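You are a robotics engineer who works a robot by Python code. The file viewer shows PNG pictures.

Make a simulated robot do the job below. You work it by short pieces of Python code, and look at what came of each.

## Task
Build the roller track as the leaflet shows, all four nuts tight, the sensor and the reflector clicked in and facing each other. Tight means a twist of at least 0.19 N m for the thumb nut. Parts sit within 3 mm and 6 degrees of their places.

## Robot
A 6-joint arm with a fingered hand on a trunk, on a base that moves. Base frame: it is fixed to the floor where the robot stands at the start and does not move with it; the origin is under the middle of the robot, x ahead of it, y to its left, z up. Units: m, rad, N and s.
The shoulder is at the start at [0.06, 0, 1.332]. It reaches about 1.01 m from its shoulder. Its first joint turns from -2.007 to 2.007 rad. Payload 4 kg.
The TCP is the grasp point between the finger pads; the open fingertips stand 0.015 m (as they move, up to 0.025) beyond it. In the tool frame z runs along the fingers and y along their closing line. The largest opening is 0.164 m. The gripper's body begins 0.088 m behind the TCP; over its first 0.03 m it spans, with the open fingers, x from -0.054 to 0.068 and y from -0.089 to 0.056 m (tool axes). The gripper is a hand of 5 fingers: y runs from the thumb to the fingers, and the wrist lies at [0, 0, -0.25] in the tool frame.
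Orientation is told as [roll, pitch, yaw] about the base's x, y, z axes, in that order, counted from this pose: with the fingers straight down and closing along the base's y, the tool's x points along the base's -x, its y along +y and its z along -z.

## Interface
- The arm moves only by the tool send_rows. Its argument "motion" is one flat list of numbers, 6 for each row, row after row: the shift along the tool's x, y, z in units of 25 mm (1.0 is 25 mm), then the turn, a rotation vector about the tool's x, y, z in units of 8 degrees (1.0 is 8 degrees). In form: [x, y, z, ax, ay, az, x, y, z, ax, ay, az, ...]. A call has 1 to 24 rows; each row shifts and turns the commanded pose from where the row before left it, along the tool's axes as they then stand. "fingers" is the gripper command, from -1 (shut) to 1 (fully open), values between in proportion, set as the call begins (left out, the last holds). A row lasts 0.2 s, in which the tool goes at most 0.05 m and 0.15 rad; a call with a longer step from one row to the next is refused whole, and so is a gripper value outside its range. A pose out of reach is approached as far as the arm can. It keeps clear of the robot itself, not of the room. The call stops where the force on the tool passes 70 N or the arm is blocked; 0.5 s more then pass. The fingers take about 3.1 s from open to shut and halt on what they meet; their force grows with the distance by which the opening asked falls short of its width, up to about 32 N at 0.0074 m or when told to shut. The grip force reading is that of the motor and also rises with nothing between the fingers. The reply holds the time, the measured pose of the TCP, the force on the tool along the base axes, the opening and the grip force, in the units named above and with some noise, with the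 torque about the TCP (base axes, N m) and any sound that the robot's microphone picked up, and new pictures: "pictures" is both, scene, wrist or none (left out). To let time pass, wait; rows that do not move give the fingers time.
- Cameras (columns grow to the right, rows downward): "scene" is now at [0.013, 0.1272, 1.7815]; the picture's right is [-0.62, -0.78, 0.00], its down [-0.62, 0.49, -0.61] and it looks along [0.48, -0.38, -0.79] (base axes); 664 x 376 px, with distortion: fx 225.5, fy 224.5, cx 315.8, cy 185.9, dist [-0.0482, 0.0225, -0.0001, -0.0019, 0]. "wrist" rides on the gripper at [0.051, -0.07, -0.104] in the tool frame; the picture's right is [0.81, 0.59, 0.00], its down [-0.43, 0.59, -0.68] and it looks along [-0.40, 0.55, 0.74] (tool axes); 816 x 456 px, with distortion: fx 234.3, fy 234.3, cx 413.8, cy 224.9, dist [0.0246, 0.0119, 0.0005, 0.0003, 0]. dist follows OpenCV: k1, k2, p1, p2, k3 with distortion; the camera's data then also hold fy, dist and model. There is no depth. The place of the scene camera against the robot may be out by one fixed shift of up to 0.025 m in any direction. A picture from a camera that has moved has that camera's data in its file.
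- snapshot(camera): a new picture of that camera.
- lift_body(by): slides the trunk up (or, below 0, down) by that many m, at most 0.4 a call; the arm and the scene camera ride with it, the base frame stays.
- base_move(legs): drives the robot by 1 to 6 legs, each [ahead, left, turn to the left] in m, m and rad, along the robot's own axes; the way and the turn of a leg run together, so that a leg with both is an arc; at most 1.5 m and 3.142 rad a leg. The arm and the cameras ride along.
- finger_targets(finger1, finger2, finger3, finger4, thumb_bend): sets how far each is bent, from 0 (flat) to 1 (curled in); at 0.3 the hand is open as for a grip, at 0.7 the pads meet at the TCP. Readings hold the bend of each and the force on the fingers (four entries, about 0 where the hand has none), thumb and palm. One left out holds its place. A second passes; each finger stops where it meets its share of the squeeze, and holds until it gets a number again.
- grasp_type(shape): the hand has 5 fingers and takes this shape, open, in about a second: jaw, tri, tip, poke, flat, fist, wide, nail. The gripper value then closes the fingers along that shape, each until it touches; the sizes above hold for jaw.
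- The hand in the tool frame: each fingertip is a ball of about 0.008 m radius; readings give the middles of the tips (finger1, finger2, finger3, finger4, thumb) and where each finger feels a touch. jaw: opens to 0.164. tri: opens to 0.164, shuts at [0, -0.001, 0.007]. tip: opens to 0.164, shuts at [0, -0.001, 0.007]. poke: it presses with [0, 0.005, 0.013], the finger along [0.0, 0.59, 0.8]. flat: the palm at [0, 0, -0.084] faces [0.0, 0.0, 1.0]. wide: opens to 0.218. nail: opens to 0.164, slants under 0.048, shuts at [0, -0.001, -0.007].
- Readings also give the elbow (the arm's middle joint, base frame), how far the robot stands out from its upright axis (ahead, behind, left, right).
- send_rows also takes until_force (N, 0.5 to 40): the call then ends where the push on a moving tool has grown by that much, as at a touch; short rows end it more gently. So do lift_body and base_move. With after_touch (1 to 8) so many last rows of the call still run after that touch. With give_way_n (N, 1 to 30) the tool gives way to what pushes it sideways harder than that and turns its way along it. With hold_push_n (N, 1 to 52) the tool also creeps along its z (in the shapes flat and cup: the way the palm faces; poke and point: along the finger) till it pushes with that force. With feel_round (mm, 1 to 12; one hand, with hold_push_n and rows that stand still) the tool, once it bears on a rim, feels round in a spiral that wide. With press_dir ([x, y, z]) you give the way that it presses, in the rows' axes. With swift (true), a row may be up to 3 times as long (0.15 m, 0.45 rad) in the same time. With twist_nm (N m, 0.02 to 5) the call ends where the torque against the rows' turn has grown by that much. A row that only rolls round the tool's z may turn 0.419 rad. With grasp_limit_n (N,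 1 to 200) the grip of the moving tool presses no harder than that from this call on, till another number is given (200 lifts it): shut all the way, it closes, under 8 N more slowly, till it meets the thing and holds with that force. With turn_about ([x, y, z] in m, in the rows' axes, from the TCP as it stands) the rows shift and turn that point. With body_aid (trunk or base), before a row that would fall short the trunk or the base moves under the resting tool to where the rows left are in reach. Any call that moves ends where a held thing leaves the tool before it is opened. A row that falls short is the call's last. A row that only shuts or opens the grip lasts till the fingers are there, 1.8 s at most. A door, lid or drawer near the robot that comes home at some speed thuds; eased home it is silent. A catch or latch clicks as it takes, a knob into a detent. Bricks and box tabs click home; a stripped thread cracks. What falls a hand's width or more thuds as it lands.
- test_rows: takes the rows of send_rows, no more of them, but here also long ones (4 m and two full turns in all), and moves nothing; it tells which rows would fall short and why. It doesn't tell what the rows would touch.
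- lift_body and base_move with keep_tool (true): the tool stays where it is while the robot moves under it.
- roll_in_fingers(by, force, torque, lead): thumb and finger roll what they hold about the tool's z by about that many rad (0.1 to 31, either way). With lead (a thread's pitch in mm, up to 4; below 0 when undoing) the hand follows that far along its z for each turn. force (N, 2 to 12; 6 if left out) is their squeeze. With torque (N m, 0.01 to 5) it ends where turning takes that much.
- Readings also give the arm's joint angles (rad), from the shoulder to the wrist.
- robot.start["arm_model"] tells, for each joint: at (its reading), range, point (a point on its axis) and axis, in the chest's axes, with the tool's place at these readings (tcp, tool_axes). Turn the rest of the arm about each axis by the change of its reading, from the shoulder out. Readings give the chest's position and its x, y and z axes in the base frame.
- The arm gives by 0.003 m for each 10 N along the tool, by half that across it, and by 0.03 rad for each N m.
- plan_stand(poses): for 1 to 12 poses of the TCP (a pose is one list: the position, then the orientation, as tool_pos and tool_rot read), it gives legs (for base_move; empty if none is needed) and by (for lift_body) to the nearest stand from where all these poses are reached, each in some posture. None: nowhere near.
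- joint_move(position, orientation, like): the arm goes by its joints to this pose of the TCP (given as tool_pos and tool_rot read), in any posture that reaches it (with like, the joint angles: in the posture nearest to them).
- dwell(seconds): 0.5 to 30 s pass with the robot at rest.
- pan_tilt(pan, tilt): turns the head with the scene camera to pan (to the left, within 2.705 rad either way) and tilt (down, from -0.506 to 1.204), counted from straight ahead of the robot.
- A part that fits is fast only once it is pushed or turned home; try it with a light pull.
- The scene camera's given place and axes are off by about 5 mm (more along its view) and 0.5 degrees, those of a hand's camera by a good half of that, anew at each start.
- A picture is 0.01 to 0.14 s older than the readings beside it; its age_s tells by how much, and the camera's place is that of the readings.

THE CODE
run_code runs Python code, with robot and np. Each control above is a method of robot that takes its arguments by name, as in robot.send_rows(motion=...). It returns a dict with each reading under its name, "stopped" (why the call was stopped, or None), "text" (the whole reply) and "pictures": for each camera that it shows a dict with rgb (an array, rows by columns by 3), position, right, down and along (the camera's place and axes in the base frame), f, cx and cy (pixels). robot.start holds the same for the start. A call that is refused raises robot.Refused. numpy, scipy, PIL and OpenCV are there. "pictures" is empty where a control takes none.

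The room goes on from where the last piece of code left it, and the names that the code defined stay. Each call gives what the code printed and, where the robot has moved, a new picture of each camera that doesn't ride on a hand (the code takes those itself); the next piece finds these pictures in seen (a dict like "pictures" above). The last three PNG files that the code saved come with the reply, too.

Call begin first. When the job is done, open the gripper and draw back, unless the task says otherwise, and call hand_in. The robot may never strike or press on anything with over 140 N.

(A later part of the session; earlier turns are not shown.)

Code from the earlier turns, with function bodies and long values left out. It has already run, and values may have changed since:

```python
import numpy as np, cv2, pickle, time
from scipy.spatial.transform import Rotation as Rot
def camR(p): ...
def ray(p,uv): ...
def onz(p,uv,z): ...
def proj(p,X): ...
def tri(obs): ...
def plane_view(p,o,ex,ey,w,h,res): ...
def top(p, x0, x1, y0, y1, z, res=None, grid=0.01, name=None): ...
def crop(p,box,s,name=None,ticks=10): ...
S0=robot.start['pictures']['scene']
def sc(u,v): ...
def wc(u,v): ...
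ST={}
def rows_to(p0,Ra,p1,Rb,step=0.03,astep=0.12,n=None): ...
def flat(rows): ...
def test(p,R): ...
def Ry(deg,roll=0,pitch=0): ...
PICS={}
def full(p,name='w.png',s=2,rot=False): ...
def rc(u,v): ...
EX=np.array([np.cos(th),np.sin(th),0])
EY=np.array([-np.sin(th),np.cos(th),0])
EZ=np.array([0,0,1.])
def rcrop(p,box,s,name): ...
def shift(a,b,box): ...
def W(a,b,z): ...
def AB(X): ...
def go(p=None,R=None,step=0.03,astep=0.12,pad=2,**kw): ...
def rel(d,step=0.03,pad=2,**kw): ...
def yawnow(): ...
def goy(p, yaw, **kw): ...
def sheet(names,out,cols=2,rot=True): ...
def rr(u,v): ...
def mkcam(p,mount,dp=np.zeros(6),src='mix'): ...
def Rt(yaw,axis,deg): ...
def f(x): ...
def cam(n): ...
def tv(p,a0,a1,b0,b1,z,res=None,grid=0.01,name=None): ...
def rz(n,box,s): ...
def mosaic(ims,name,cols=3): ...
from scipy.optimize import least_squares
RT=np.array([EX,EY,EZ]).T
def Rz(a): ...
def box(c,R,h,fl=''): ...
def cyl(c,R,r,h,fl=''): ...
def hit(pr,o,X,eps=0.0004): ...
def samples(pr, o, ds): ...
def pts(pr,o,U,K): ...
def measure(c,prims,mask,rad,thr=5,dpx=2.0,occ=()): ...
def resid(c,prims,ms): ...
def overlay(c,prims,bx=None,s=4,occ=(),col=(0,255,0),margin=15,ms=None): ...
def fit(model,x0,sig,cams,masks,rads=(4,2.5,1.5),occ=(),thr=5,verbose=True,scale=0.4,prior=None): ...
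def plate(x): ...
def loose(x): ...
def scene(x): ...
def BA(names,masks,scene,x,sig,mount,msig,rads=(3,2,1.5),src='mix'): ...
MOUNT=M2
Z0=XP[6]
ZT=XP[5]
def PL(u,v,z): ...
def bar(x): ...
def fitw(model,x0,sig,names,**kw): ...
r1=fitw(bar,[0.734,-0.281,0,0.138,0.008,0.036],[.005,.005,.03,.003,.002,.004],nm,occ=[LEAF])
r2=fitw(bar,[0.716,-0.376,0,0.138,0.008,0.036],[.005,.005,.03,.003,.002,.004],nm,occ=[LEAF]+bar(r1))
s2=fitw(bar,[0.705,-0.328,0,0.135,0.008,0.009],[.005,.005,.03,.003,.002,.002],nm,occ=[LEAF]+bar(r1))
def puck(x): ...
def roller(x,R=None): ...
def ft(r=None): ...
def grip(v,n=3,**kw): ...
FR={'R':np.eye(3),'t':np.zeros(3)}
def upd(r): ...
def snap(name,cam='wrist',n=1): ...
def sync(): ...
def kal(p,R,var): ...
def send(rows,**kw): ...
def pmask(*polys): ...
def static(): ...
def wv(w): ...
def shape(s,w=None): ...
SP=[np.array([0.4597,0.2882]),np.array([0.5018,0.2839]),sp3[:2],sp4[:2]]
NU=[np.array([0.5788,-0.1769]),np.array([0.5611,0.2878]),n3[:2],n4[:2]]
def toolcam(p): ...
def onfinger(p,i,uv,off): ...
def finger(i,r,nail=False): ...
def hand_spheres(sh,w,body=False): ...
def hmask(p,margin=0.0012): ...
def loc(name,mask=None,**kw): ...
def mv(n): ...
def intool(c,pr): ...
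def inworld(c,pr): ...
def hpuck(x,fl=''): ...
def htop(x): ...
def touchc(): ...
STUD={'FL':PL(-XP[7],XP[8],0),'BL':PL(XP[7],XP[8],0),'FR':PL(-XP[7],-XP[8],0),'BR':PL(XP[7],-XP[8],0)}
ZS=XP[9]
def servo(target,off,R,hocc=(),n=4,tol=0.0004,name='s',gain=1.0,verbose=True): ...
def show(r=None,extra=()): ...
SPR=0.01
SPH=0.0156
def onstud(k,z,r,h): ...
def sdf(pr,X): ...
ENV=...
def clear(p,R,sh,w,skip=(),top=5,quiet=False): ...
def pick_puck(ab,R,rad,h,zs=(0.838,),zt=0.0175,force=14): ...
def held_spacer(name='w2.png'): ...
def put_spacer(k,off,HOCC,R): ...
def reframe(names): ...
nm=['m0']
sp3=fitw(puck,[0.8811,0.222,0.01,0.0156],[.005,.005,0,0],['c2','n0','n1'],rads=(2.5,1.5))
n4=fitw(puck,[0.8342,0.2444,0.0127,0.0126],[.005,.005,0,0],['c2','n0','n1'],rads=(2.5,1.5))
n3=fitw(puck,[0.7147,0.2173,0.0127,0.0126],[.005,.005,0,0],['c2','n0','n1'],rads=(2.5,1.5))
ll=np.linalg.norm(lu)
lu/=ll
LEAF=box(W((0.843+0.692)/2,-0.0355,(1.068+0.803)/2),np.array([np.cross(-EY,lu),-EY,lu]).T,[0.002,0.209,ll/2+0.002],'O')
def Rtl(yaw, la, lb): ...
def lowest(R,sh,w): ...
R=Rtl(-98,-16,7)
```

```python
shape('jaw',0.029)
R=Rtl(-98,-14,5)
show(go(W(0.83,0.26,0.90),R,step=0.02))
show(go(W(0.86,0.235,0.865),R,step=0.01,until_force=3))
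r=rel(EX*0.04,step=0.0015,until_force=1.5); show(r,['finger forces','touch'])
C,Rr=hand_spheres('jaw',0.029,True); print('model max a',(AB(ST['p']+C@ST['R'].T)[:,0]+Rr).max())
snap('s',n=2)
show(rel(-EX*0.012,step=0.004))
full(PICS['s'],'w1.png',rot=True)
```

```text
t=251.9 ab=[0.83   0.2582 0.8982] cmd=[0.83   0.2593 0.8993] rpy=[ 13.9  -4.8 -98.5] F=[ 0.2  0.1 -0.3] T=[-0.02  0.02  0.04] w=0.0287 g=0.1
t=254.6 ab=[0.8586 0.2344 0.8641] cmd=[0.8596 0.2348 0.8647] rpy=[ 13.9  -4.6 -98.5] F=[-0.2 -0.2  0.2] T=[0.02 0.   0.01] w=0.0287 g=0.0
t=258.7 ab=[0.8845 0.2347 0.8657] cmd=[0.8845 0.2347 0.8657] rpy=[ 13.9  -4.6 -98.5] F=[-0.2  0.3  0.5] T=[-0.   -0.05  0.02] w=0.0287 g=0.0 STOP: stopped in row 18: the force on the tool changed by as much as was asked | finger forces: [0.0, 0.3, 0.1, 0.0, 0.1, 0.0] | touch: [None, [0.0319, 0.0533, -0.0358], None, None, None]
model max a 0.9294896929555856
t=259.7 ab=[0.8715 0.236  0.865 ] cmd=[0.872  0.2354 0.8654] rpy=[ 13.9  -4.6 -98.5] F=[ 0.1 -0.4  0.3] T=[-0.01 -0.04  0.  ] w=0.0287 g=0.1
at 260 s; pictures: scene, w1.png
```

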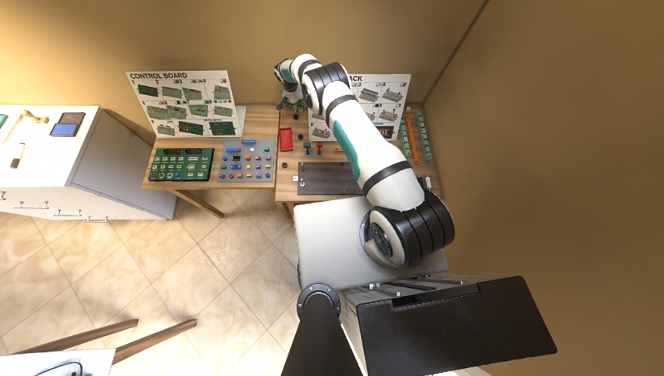

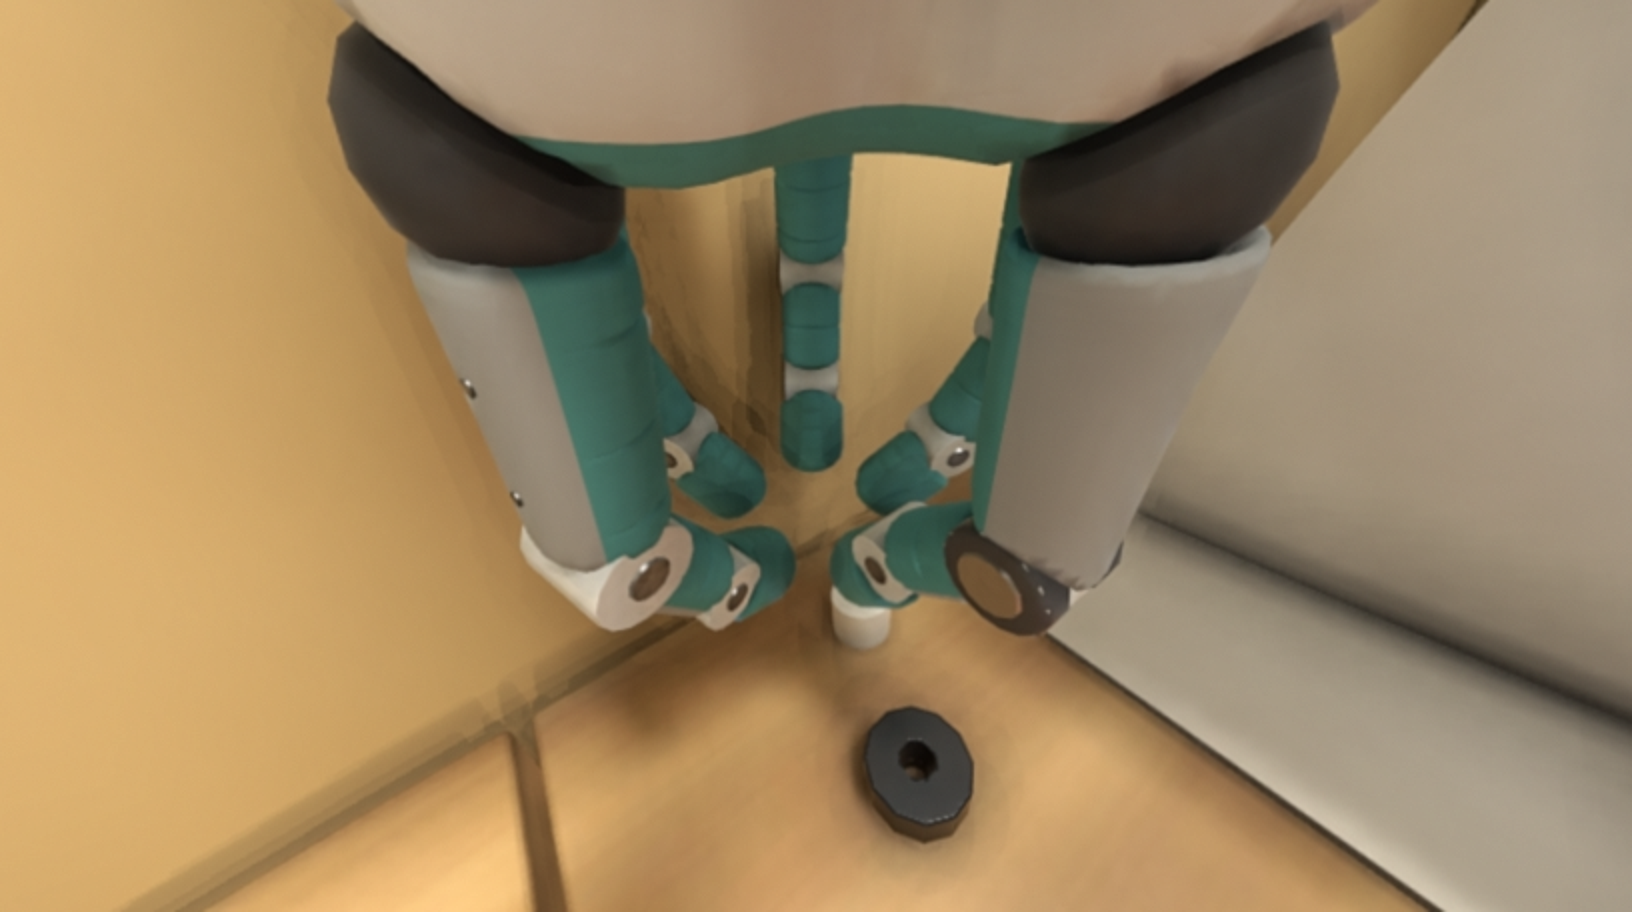

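```python
ENV['wallB']=[box(W(0.9295+0.5,0,1),RT,[0.5,2,2])]
R=Rtl(-98,-12,3.5)
def tcp_for(ab,R,sh,w,gap=0.001):
    p=W(*ab,0)-R[:,2]*0.007; p[2]=Z0+gap-lowest(R,sh,w); return p
pg=tcp_for(SP[2],R,'jaw',0.029); clear(pg,R,'jaw',0.029); print(AB(pg))
show(go(pg+EZ*0.022-EX*0.001,R,step=0.006,until_force=2))
snap('s',n=2); c=cam('s')
x=fit(puck,[*SP[2],0.01,0.0156],[.002,.002,0,0],[c],[hmask(c)])
x2=fit(puck,[*NU[3],0.0127,0.0126],[.002,.002,0,0],[c],[hmask(c)])
print('cam TP - cmd',AB(c['TP']-ST['cp']))
overlay(c,puck(x)+puck(x2),bx=(320,190,520,400),s=4.5).save('w1.png')
```

```text
clear [('table', np.float64(1.0)), ('wallB', np.float64(3.9)), ('nut3', np.float64(4.7)), ('leaf', np.float64(14.8)), ('leafbase', np.float64(17.7))]
[0.8791 0.2224 0.8215]
t=261.3 ab=[0.8755 0.2217 0.8433] cmd=[0.8772 0.2222 0.8434] rpy=[ 12.1  -3.7 -98.5] F=[ 0.  -0.1  0. ] T=[-0.02 -0.   -0.02] w=0.0287 g=0.2
fit [0.8793 0.2226 0.01   0.0156] sd(mm) [0.13 0.14 0.   0.  ] n 28 med 0.12
fit [0.8332 0.2438 0.0127 0.0126] sd(mm) [0.08 0.07 0.   0.  ] n 62 med 0.31
cam TP - cmd [-0.0011  0.0004 -0.0001]
at 261 s; pictures: scene, w1.png
```

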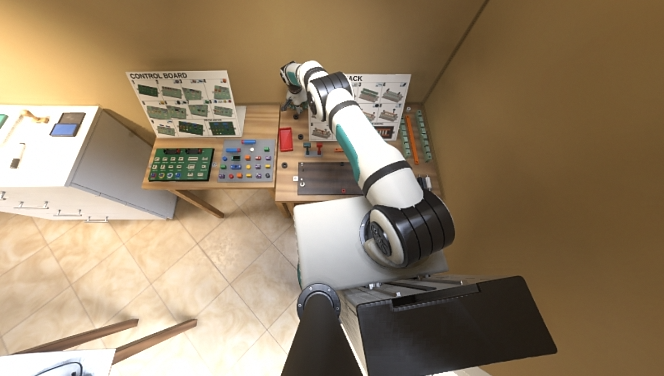

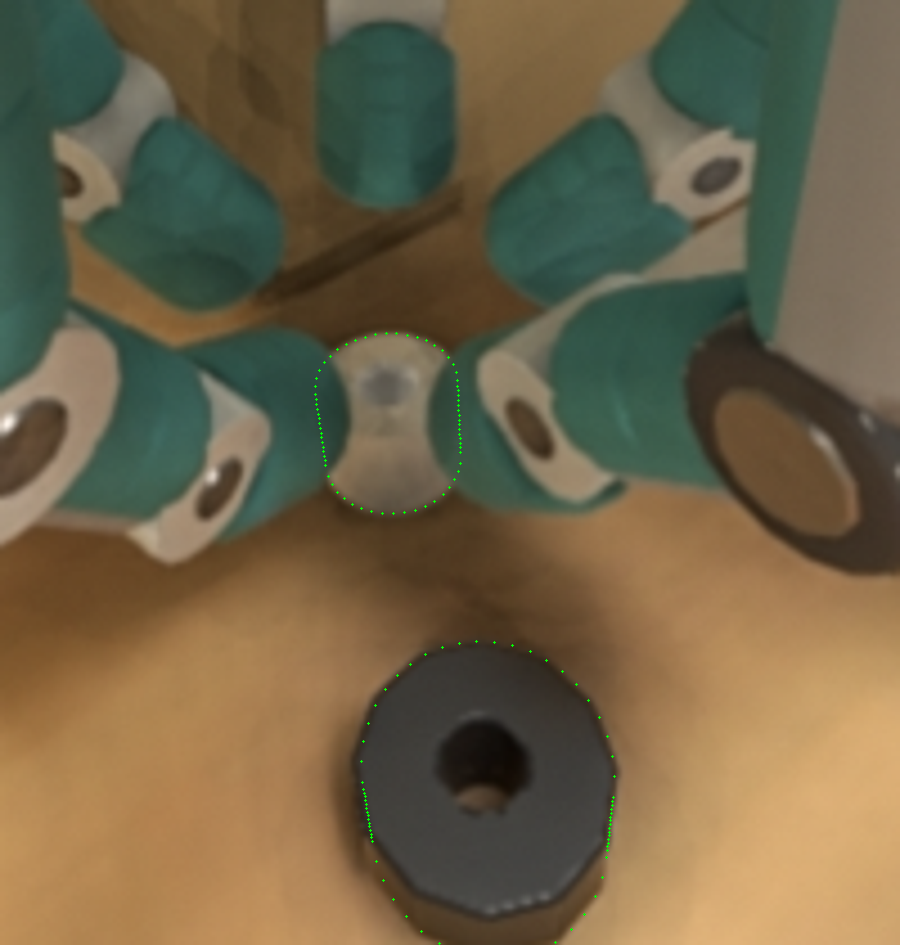

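```python
ST['cp']=c['TP'].copy()
pg=tcp_for(x[:2],R,'jaw',0.029,gap=0.0005)
show(go(pg,R,step=0.003,until_force=2),['touch'])
p=snap('s',n=2); c=cam('s'); x=fit(puck,x,[.002,.002,0,0],[c],[hmask(c)]); print(intool(c,puck(x))[0][1])
im1=overlay(c,puck(x),bx=(340,190,470,320),s=4.5)
r=grip(-1,n=8,grasp_limit_n=5); show(r,['finger forces','touch'])
snap('s',n=2); im2=rz('s',(340,190,470,320),4.5)
r=rel(EZ*0.02-EX*0.002,step=0.004); show(r,['finger forces','touch'])
snap('s',n=2); im3=rz('s',(340,190,470,320),4.5)
mosaic([im1,im2,im3],'w1.png')
```

```text
t=263.7 ab=[0.8803 0.2224 0.8202] cmd=[0.8803 0.2224 0.8202] rpy=[ 12.1  -3.7 -98.5] F=[-0.1  0.5 -0.2] T=[-0.    0.01  0.  ] w=0.0296 g=0.1 STOP: stopped in row 9: the force on the tool changed by as much as was asked
fit [0.8797 0.2224 0.01   0.0156] sd(mm) [0.12 0.09 0.   0.  ] n 46 med 0.14
[-0.0001 -0.0035  0.0113]
t=266.8 ab=[0.88   0.2237 0.821 ] cmd=[0.8803 0.2224 0.8202] rpy=[ 12.   -3.6 -98.3] F=[-0.1  0.1  0.5] T=[-0.03 -0.    0.01] w=0.0148 g=5.1 | finger forces: [3.8, 4.9, 5.6, 4.1, 5.6, 0.0] | touch: [[0.0087, -0.0043, 0.0061], [0.0055, 0.0084, 0.0049], [-0.005, 0.0083, 0.0069], [-0.0095, -0.0026, 0.0058], [-0.0004, -0.0093, 0.0073]]
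t=268.5 ab=[0.8751 0.2217 0.8411] cmd=[0.8767 0.2221 0.8407] rpy=[ 12.1  -3.7 -98.4] F=[ 0.1 -0.2  0.1] T=[ 0.02  0.   -0.02] w=0.0149 g=5.4 | finger forces: [3.4, 5.0, 5.3, 4.2, 5.3, 0.0] | touch: [[0.0088, -0.0043, 0.0065], [0.005, 0.0081, 0.0059], [-0.0048, 0.009, 0.0068], [-0.0104, -0.0024, 0.0059], [-0.0005, -0.0086, 0.0092]]
at 269 s; pictures: scene, w1.png
```

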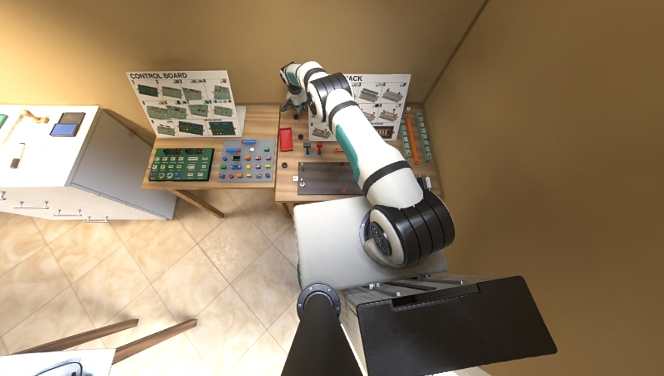

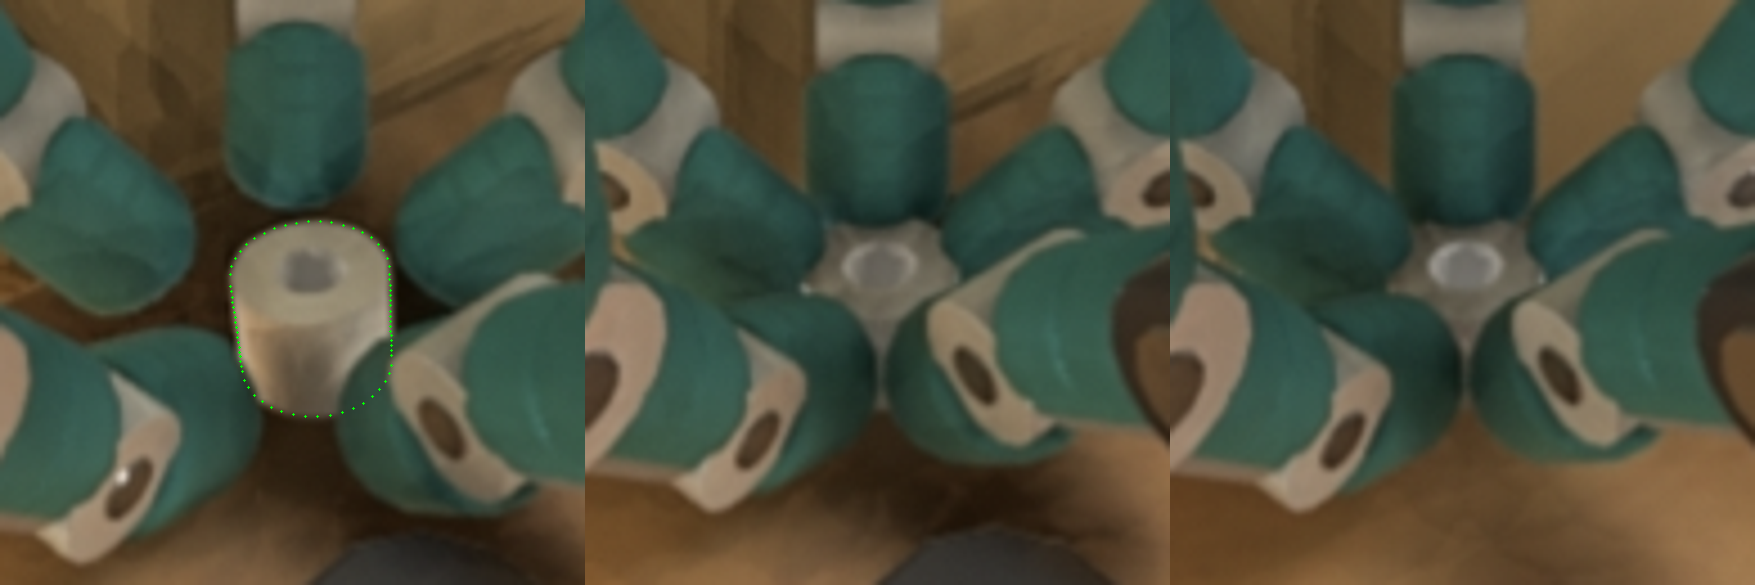

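```python
def path_clear(pts_,Rs,sh,w,skip=('table',),n=10):
    best={}
    P=[ST['cp']]+list(pts_); Q=[ST['cR']]+list(Rs)
    for i in range(len(P)-1):
        rv=Rot.from_matrix(Q[i].T@Q[i+1]).as_rotvec()
        for t in np.linspace(0,1,n+1)[1:]:
            for k,v in clear(P[i]*(1-t)+P[i+1]*t,Q[i]@Rot.from_rotvec(rv*t).as_matrix(),sh,w,skip=skip,quiet=True,top=99): best[k]=min(best.get(k,9),v)
    o=sorted(best.items(),key=lambda t:t[1])[:5]; print('path',[(k,round(float(v)*1000,1)) for k,v in o]); return o[0][1]
ENV['sensor']=[box(W(0.625,0.184,Z0+0.05),RT,[0.008,0.008,0.05]),box(W(0.625,0.184,Z0+0.088),RT,[0.012,0.019,0.012])]
ENV['refl']=[box(W(0.625,0.128,Z0+0.05),RT,[0.008,0.008,0.05]),box(W(0.625,0.128,Z0+0.088),RT,[0.008,0.014,0.012])]
STG=np.array([0.49,0.285])
pd=tcp_for(STG,R,'jaw',0.029,gap=0.0)
way=[W(0.86,0.24,0.87),W(0.80,0.29,0.92),W(0.49,0.29,0.92),pd+EZ*0.012]
if path_clear(way,[R]*4,'jaw',0.016)>0.005:
    for w_ in way:
        r=go(w_,R,step=0.02); show(r)
        if r['stopped']: break
    r=rel(-EZ*0.016,step=0.0015,until_force=2); show(r,['touch'])
snap('s',n=2); rz('s',(300,150,516,350),4.5).save('w1.png')
```

```text
path [('wallB', 10.6), ('leaf', 15.4), ('nut3', 20.8), ('plate', 21.8), ('spFL', 37.6)]
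t=269.5 ab=[0.8609 0.2391 0.8694] cmd=[0.8603 0.2397 0.8698] rpy=[ 12.1  -3.7 -98.4] F=[-0.4  0.1  0.3] T=[-0.03 -0.03 -0.02] w=0.0149 g=5.0
t=271.1 ab=[0.7992 0.2885 0.9212] cmd=[0.7998 0.2896 0.9204] rpy=[ 11.7  -3.7 -98.4] F=[-0.5  0.1  0.2] T=[-0.03 -0.01  0.01] w=0.0155 g=5.0
t=275.5 ab=[0.4913 0.2921 0.9195] cmd=[0.4906 0.291  0.9198] rpy=[ 11.9  -3.3 -98.3] F=[-0.1 -0.2 -0.3] T=[0.03 0.   0.  ] w=0.0154 g=5.6
t=277.2 ab=[0.4892 0.2862 0.8323] cmd=[0.4888 0.2857 0.8324] rpy=[ 12.3  -3.3 -98.3] F=[ 0.2  0.6 -0.5] T=[ 0.04  0.02 -0.01] w=0.0152 g=4.7
t=279.8 ab=[0.489  0.2866 0.8211] cmd=[0.489  0.2866 0.8211] rpy=[ 12.3  -3.3 -98.3] F=[-0.3  0.6  0.4] T=[-0.02 -0.01  0.  ] w=0.0150 g=5.3 STOP: stopped in row 10: the force on the tool changed by as much as was asked | touch: [[0.0093, -0.0032, 0.0073], [0.0049, 0.0088, 0.0064], [-0.0056, 0.0091, 0.0072], [-0.0104, -0.0028, 0.0061], [-0.0002, -0.0096, 0.0084]]
at 280 s; pictures: scene, w1.png
```

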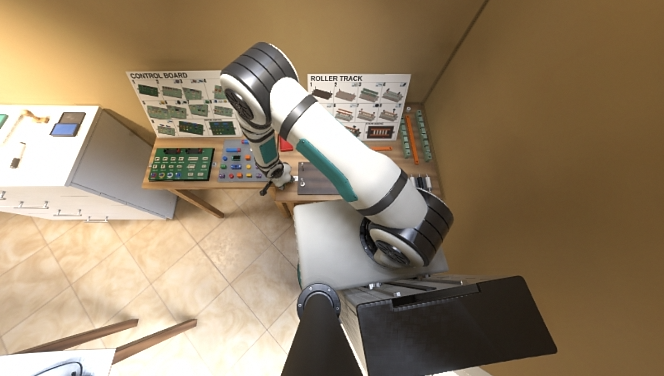

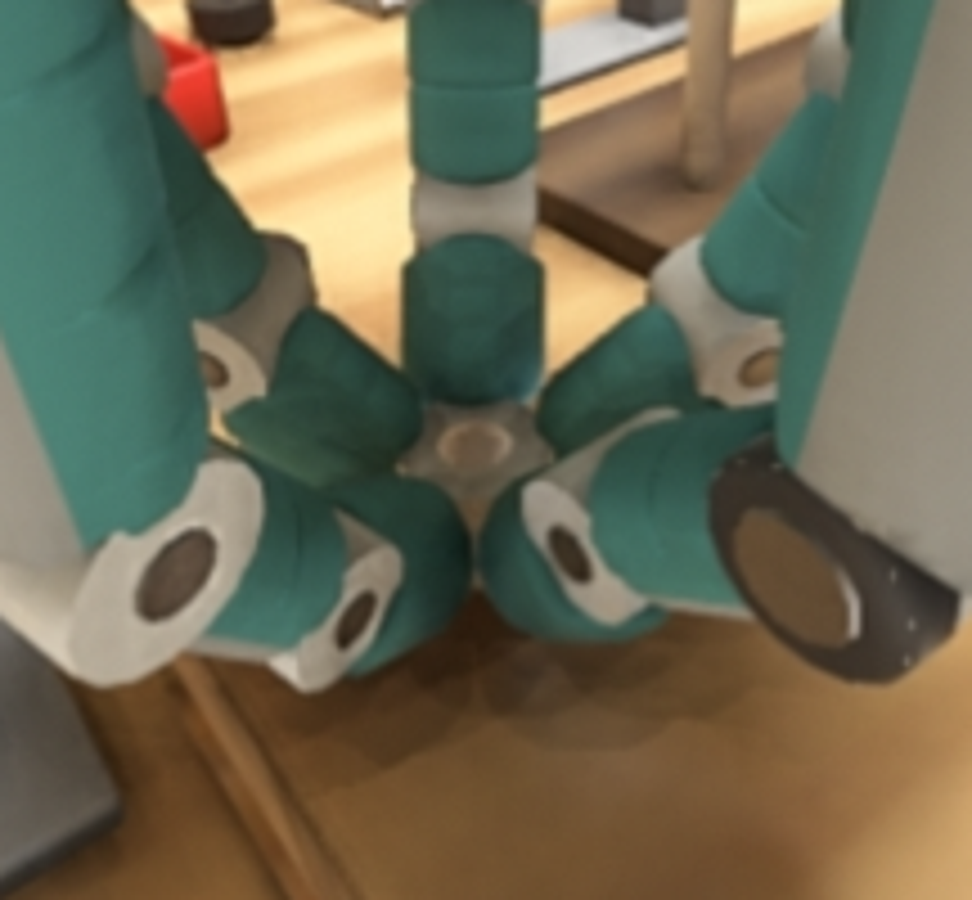

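```python
show(rel(EZ*0.001))
r=grip(wv(0.034),n=5); show(r)
show(rel(EZ*0.025,step=0.006))
R=Ry(-62)
clear(STUD['BL']+EZ*(ZT+0.018),R,'jaw',0.032); clear(W(*STG,Z0+0.0175),R,'jaw',0.034)
show(go(W(*STG,0.845),R))
snap('s',n=2); c=loc('s')
x=fit(puck,[*STG,SPR,SPH],[.004,.004,0,0],[c],[hmask(c)],rads=(6,3,1.5))
overlay(c,puck(x),bx=(320,190,490,340),s=4.5).save('w2.png')
ok=pick_puck(x[:2],R,SPR,SPH,zs=(0.834,)); print(ok)
```

```text
t=280.5 ab=[0.4892 0.2864 0.8207] cmd=[0.4891 0.2865 0.8214] rpy=[ 12.3  -3.3 -98.3] F=[ 0.  -0.1 -0.5] T=[-0.02  0.02 -0.02] w=0.0150 g=4.8
t=282.7 ab=[0.4892 0.2865 0.8207] cmd=[0.4891 0.2865 0.8214] rpy=[ 12.2  -3.3 -98.4] F=[-0.1 -0.1 -0.2] T=[ 0.   -0.03  0.02] w=0.0340 g=0.2
t=284.3 ab=[0.4896 0.2848 0.8461] cmd=[0.4893 0.2859 0.8463] rpy=[ 12.2  -3.3 -98.4] F=[-0.1  0.  -0.1] T=[ 0.05  0.03 -0.01] w=0.0340 g=0.0
clear [('plate', np.float64(3.0)), ('table', np.float64(11.4)), ('sensor', np.float64(15.2)), ('spFL', np.float64(29.4)), ('nut1', np.float64(36.0))]
clear [('table', np.float64(2.5)), ('plate', np.float64(9.5)), ('nut1', np.float64(15.0)), ('spFL', np.float64(39.1)), ('tray', np.float64(87.8))]
t=286.1 ab=[0.4899 0.2869 0.8468] cmd=[0.49   0.2856 0.8455] rpy=[ -0.3  -0.1 -62.1] F=[ 0.1 -0.   0.1] T=[ 0.01 -0.01 -0.02] w=0.0340 g=0.0
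loc s TP [0.4903 0.2853 0.8462] -cmd [ 0.4 -0.3  0.6] rot [-1.2  2.9 -2.1] sd [0.09 0.14 0.31 1.1  1.14 0.79] n 131 med 0.26
fit [0.4921 0.2849 0.01   0.0156] sd(mm) [0.11 0.12 0.   0.  ] n 33 med 0.13
t=287.2 ab=[0.4923 0.2839 0.8336] cmd=[0.4922 0.2848 0.834 ] rpy=[ -0.3  -0.1 -62.1] F=[ 0.3 -0.   0.1] T=[0.01 0.01 0.01] w=0.0340 g=0.1
loc s TP [0.4927 0.2834 0.8335] -cmd [ 0.5 -1.4 -0.5] rot [-3.1  1.9 -2.4] sd [0.09 0.14 0.23 0.91 1.05 0.72] n 144 med 0.34
fit [0.4921 0.2847 0.01   0.0156] sd(mm) [0.11 0.09 0.   0.  ] n 41 med 0.11
t=288.6 ab=[0.4937 0.2845 0.8194] cmd=[0.4922 0.2847 0.8185] rpy=[  0.1   0.1 -61.9] F=[ 0.3  0.2 -0. ] T=[0.02 0.   0.03] w=0.0340 g=0.0
loc s TP [0.4934 0.2843 0.8195] -cmd [ 1.2 -0.4  1. ] rot [ 4.1 -1.5  2. ] sd [0.09 0.13 0.21 1.04 0.96 0.79] n 137 med 0.38
fit [0.4919 0.2847 0.01   0.0156] sd(mm) [0.12 0.06 0.   0.  ] n 60 med 0.25
True
at 289 s; pictures: scene, w2.png, w1.png
```

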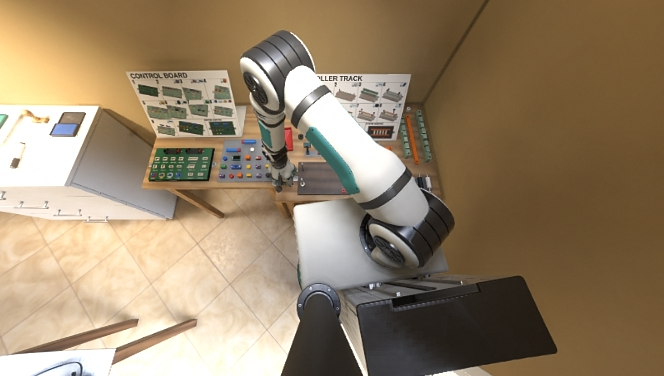

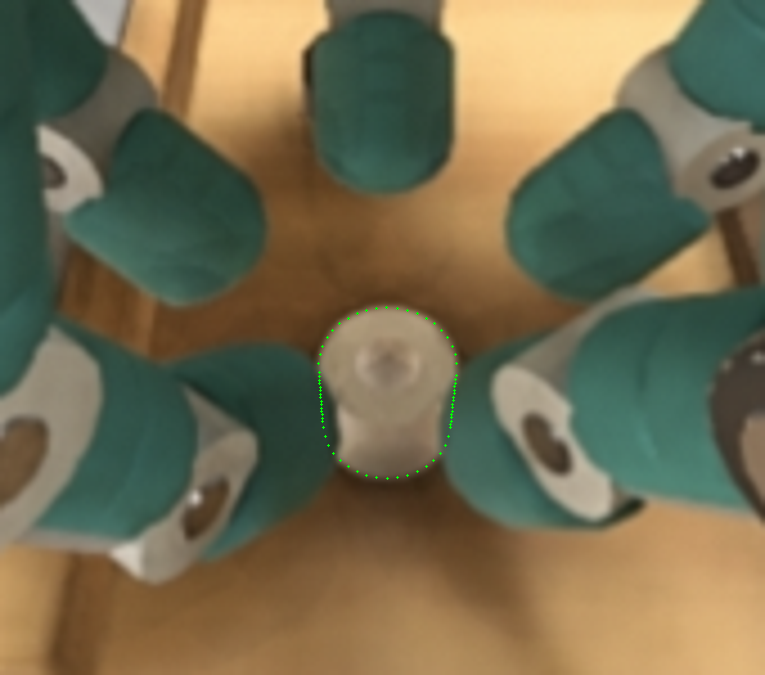

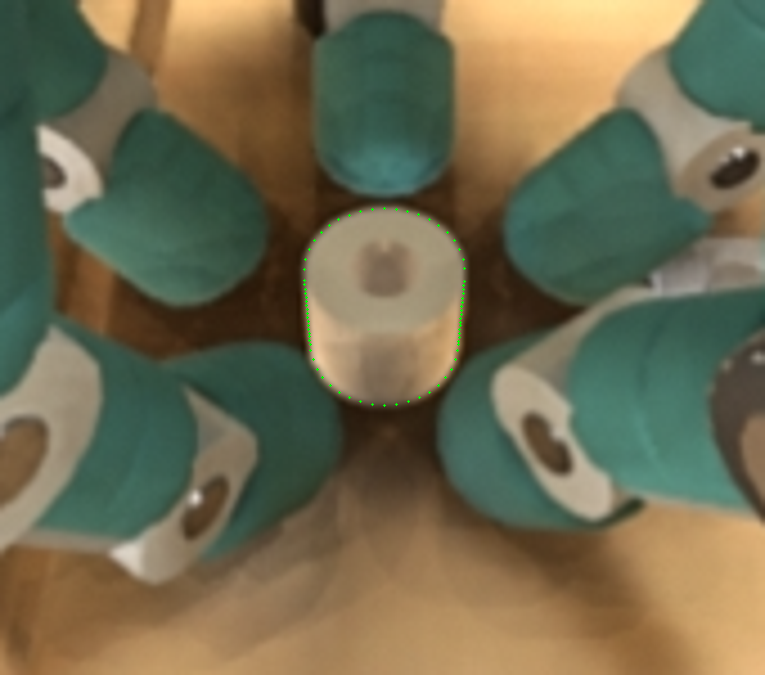

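```python
r=grip(-1,n=7,grasp_limit_n=7); show(r,['finger forces'])
r=rel([0,0,0.02],step=0.006); r=rel([0,0,0.085],step=0.02); show(r)
off,HOCC=held_spacer()
show(go(STUD['BL']+EZ*(ZS+0.025)-R@off,R,step=0.02))
show(go(STUD['BL']+EZ*(ZS+0.005)-R@off,R,step=0.008))
c=servo(STUD['BL']+EZ*(ZS+0.004),off,R,HOCC,n=5,gain=0.8,tol=0.0005)
overlay(c,static(),bx=(200,100,616,456),s=3).save('w1.png')
```

```text
t=290.9 ab=[0.4936 0.2845 0.8194] cmd=[0.4931 0.2844 0.8193] rpy=[  0.1   0.1 -61.9] F=[-0.  -0.1  0.2] T=[ 0.01 -0.02  0.  ] w=0.0150 g=6.6 | finger forces: [5.6, 7.0, 6.5, 5.5, 7.0, 0.1]
t=293.7 ab=[0.4922 0.2853 0.9224] cmd=[0.4929 0.2846 0.9239] rpy=[  0.1   0.1 -61.9] F=[-0.5 -0.4  0.1] T=[-0.01  0.02 -0.01] w=0.0150 g=6.6
fit [0.0006 0.0005 0.002  0.01   0.0043] sd(mm) [0.28 0.35 0.53 0.   0.1 ] n 57 med 0.24
touch centre [0.0006 0.0008 0.0061]
t=295.2 ab=[0.532  0.203  0.9233] cmd=[0.5326 0.2021 0.9224] rpy=[  0.2  -0.3 -61.9] F=[-0.1 -0.2 -0.1] T=[ 0.05 -0.    0.03] w=0.0150 g=7.0
t=296.3 ab=[0.5323 0.2012 0.904 ] cmd=[0.5326 0.2018 0.9025] rpy=[  0.2  -0.3 -61.9] F=[ 0.6  0.2 -0.3] T=[0.01 0.02 0.03] w=0.0151 g=7.6
 servo err mm [-0.05  0.98 -1.79] rot mrad [ 4.6  4.9 -2. ] reading-vision [-0.3  0.1  1. ]
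 servo err mm [ 0.17 -0.88  0.16] rot mrad [ 5.5  5.3 -1.9] reading-vision [-0.9  0.3  0.6]
 servo err mm [ 0.34  0.12 -0.03] rot mrad [ 5.   5.  -1.8] reading-vision [-0.  0.  0.]
at 298 s; pictures: scene, w2.png, w1.png
```

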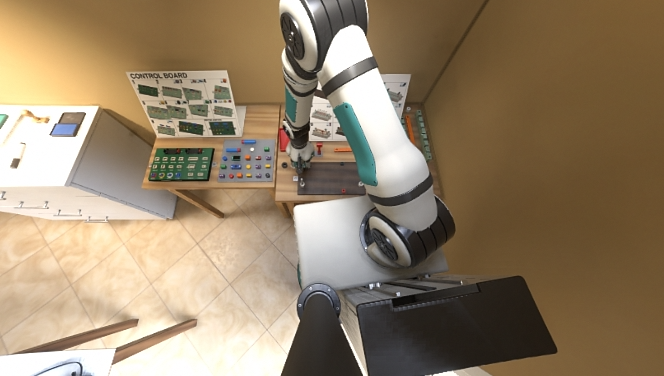

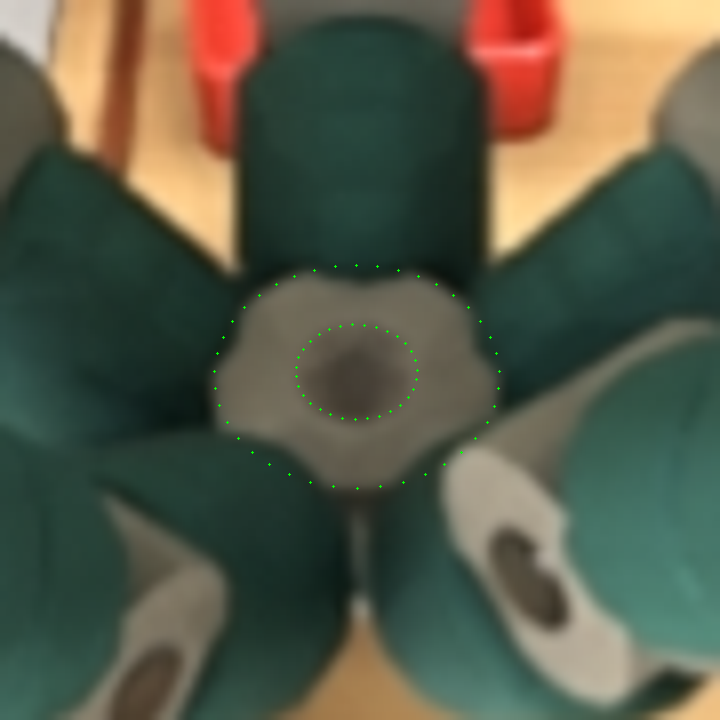

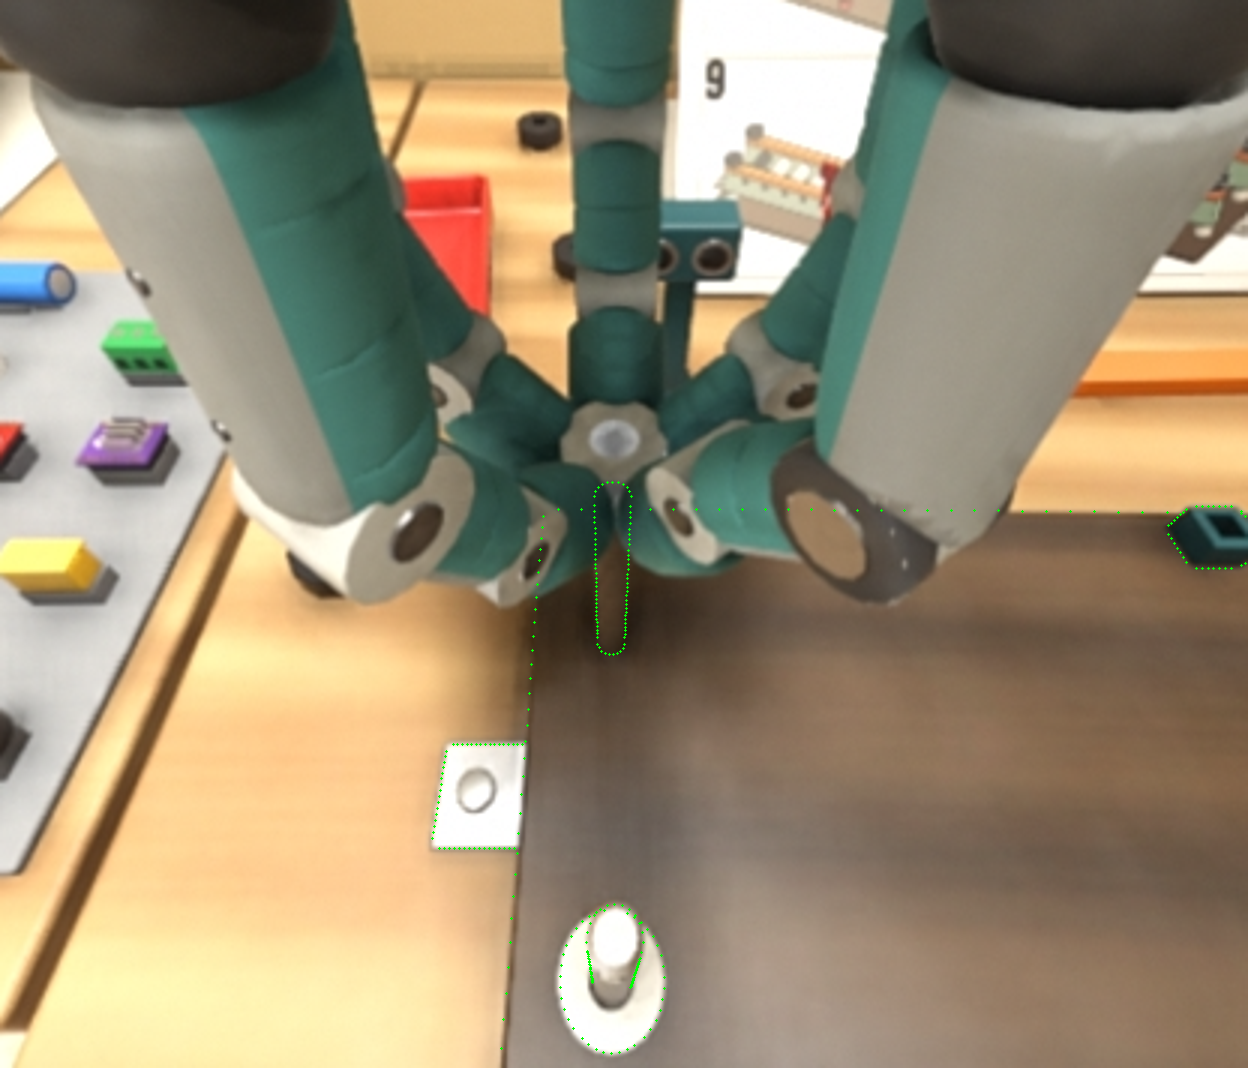

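```python
print(put_spacer('BL',off,HOCC,R))
for yaw in(-98,-26,-62,-134):
  for la,lb in[(-12,0),(-14,-3),(-14,3)]:
    R_=Rtl(yaw,la,lb); p=tcp_for(SP[3],R_,'jaw',0.029)
    print(yaw,la,lb,[(k,round(float(v)*1000,1)) for k,v in clear(p,R_,'jaw',0.029,skip=('table',),quiet=True,top=5)])
```

```text
t=301.1 ab=[0.5329 0.2032 0.8894] cmd=[0.5323 0.202  0.8902] rpy=[  0.2  -0.4 -61.9] F=[-0.1 -0.2 -0.4] T=[ 0.01 -0.02 -0.01] w=0.0148 g=6.9
t=304.7 ab=[0.5316 0.2031 0.8299] cmd=[0.5326 0.2021 0.8317] rpy=[  0.2  -0.4 -61.9] F=[ 0.6 -0.6  0.2] T=[ 0.   -0.01 -0.01] w=0.0140 g=7.2
t=306.3 ab=[0.531  0.2029 0.8282] cmd=[0.531  0.2029 0.8282] rpy=[  0.2  -0.4 -61.9] F=[ 1.9 -0.4  0. ] T=[0.03 0.   0.  ] w=0.0139 g=6.8 STOP: stopped in row 6: the force on the tool changed by as much as was asked
t=308.5 ab=[0.5332 0.202  0.8291] cmd=[0.531  0.2029 0.8282] rpy=[  0.2  -0.4 -61.9] F=[ 0.  -0.1  0.2] T=[0.04 0.02 0.  ] w=0.0321 g=0.2
t=312.7 ab=[0.5324 0.2011 0.9161] cmd=[0.5317 0.202  0.9162] rpy=[  0.1  -0.3 -61.9] F=[ 0.1 -0.2 -0.3] T=[ 0.02  0.03 -0.01] w=0.0321 g=0.2
loc s TP [0.5329 0.1997 0.9162] -cmd [ 1.2 -2.3  0. ] rot [-1.2  0.4 -0.4] sd [0.14 0.08 0.24 0.84 1.23 0.39] n 320 med 0.2
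True
-98 -12 0 [('r1', -4.5), ('r2', -1.6), ('wallB', 3.6), ('s2', 4.7), ('wallR', 24.7)]
-98 -14 -3 [('r2', -3.0), ('r1', -2.0), ('s2', 4.2), ('wallB', 5.3), ('wallR', 22.6)]
-98 -14 3 [('r1', -6.9), ('r2', -1.6), ('s2', 4.1), ('wallB', 5.3), ('leaf', 24.5)]
-26 -12 0 [('r1', -4.5), ('r2', -1.6), ('wallB', 3.6), ('s2', 4.7), ('wallR', 17.9)]
-26 -14 -3 [('r2', -3.0), ('r1', -2.0), ('s2', 4.2), ('wallB', 5.3), ('wallR', 12.4)]
-26 -14 3 [('r1', -6.9), ('r2', -1.6), ('s2', 4.1), ('wallB', 5.3), ('wallR', 23.4)]
-62 -12 0 [('wallB', -6.7), ('r2', -4.6), ('r1', 7.4), ('s2', 10.2), ('wallR', 24.7)]
-62 -14 -3 [('r2', -6.3), ('wallB', -4.8), ('r1', 8.1), ('s2', 10.6), ('wallR', 22.4)]
-62 -14 3 [('wallB', -4.8), ('r2', -2.8), ('r1', 4.3), ('s2', 9.6), ('wallR', 27.3)]
-134 -12 0 [('wallB', -6.7), ('r2', -4.6), ('r1', 7.4), ('s2', 10.2), ('wallR', 24.7)]
-134 -14 -3 [('r2', -6.3), ('wallB', -4.8), ('r1', 8.1), ('s2', 10.6), ('wallR', 22.4)]
-134 -14 3 [('wallB', -4.8), ('r2', -2.8), ('r1', 4.3), ('s2', 9.6), ('wallR', 27.3)]
at 313 s; pictures: scene, w1.png
```

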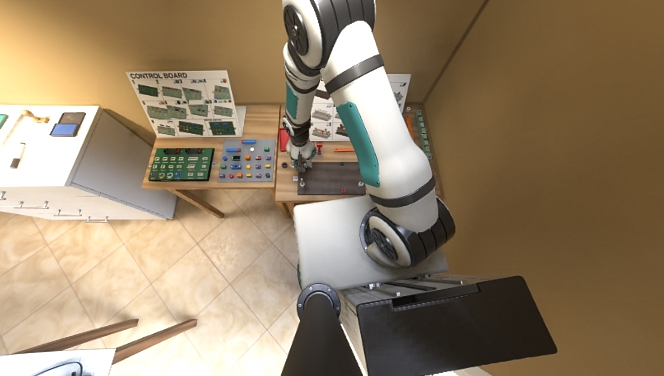

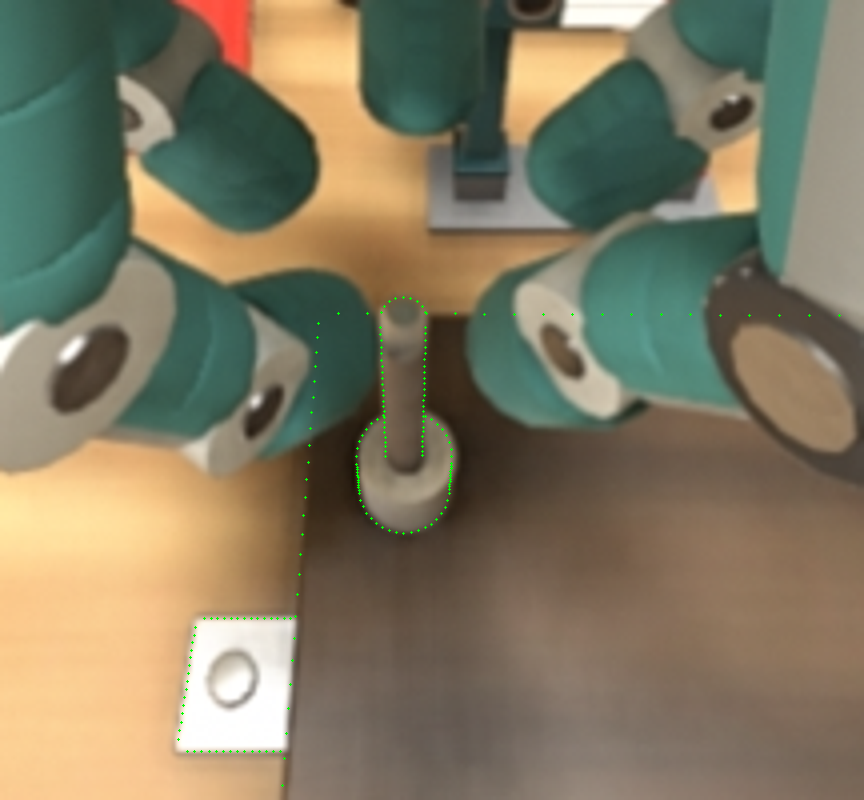

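```python
show(rel(EZ*0.05,step=0.02))
R=Ry(-8+np.degrees(r1[2]))
show(go(W(0.53,-0.05,0.97),Ry(-40)))
shape('tip',0.034)
def barpt(x,u,z): return W(x[0],x[1],0)+RT@Rz(x[2])@np.array([u,0,0])+EZ*(Z0+z)
pg=barpt(r1,-0.085,0.018+0.007)+R[:,1]*0.0015
clear(pg,R,'tip',0.034); clear(pg-EX*0.075,R,'tip',0.016,skip=('r1',))
way=[W(0.58,-0.26,0.95),pg+EZ*0.045]
if path_clear(way,[R,R],'tip',0.034)>0.005:
    for w_ in way: show(go(w_,R,step=0.02))
    snap('s',n=2); c=cam('s')
    x=fit(bar,r1,[.003,.003,.01,0,0,0],[c],[hmask(c)],occ=[LEAF])
    overlay(c,bar(x)+bar(s2)+bar(r2),bx=(0,0,816,456),s=2).save('w1.png')
```

```text
t=313.8 ab=[0.5321 0.202  0.9663] cmd=[0.5327 0.2001 0.9662] rpy=[  0.1  -0.5 -61.9] F=[0.1 0.1 0.6] T=[-0.03 -0.02  0.  ] w=0.0321 g=0.0
t=316.1 ab=[ 0.5273 -0.0462  0.9705] cmd=[ 0.5289 -0.0484  0.9702] rpy=[ -0.1   0.5 -40.3] F=[-0.2 -0.5  0.3] T=[-0.    0.01 -0.02] w=0.0321 g=0.1
clear [('r1', np.float64(5.6)), ('s2', np.float64(9.6)), ('table', np.float64(10.0)), ('leafbase', np.float64(18.8)), ('leaf', np.float64(21.4))]
clear [('rollers', np.float64(4.2)), ('table', np.float64(10.0)), ('s2', np.float64(16.5)), ('r2', np.float64(35.6)), ('wallR', np.float64(52.0))]
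path [('r1', 22.7), ('leaf', 43.5), ('s2', 48.1), ('wallR', 52.0), ('leafbase', 54.9)]
t=326.1 ab=[ 0.5809 -0.2612  0.9501] cmd=[ 0.5805 -0.2606  0.9501] rpy=[ 0.1 -0.1 -7.6] F=[ 0.1 -0.1 -0.1] T=[-0.01 -0.01 -0.02] w=0.0341 g=0.0
t=327.8 ab=[ 0.653  -0.2794  0.8672] cmd=[ 0.6516 -0.2801  0.8696] rpy=[ 0.2  0.  -7.6] F=[ 0.2  0.  -0.2] T=[ 0.01  0.01 -0.01] w=0.0341 g=0.0
fit [ 0.7357 -0.2817  0.0107  0.1381  0.0081  0.0355] sd(mm) [0.06 0.3  3.27 0.   0.   0.  ] n 52 med 0.14
at 328 s; pictures: scene, w1.png
```

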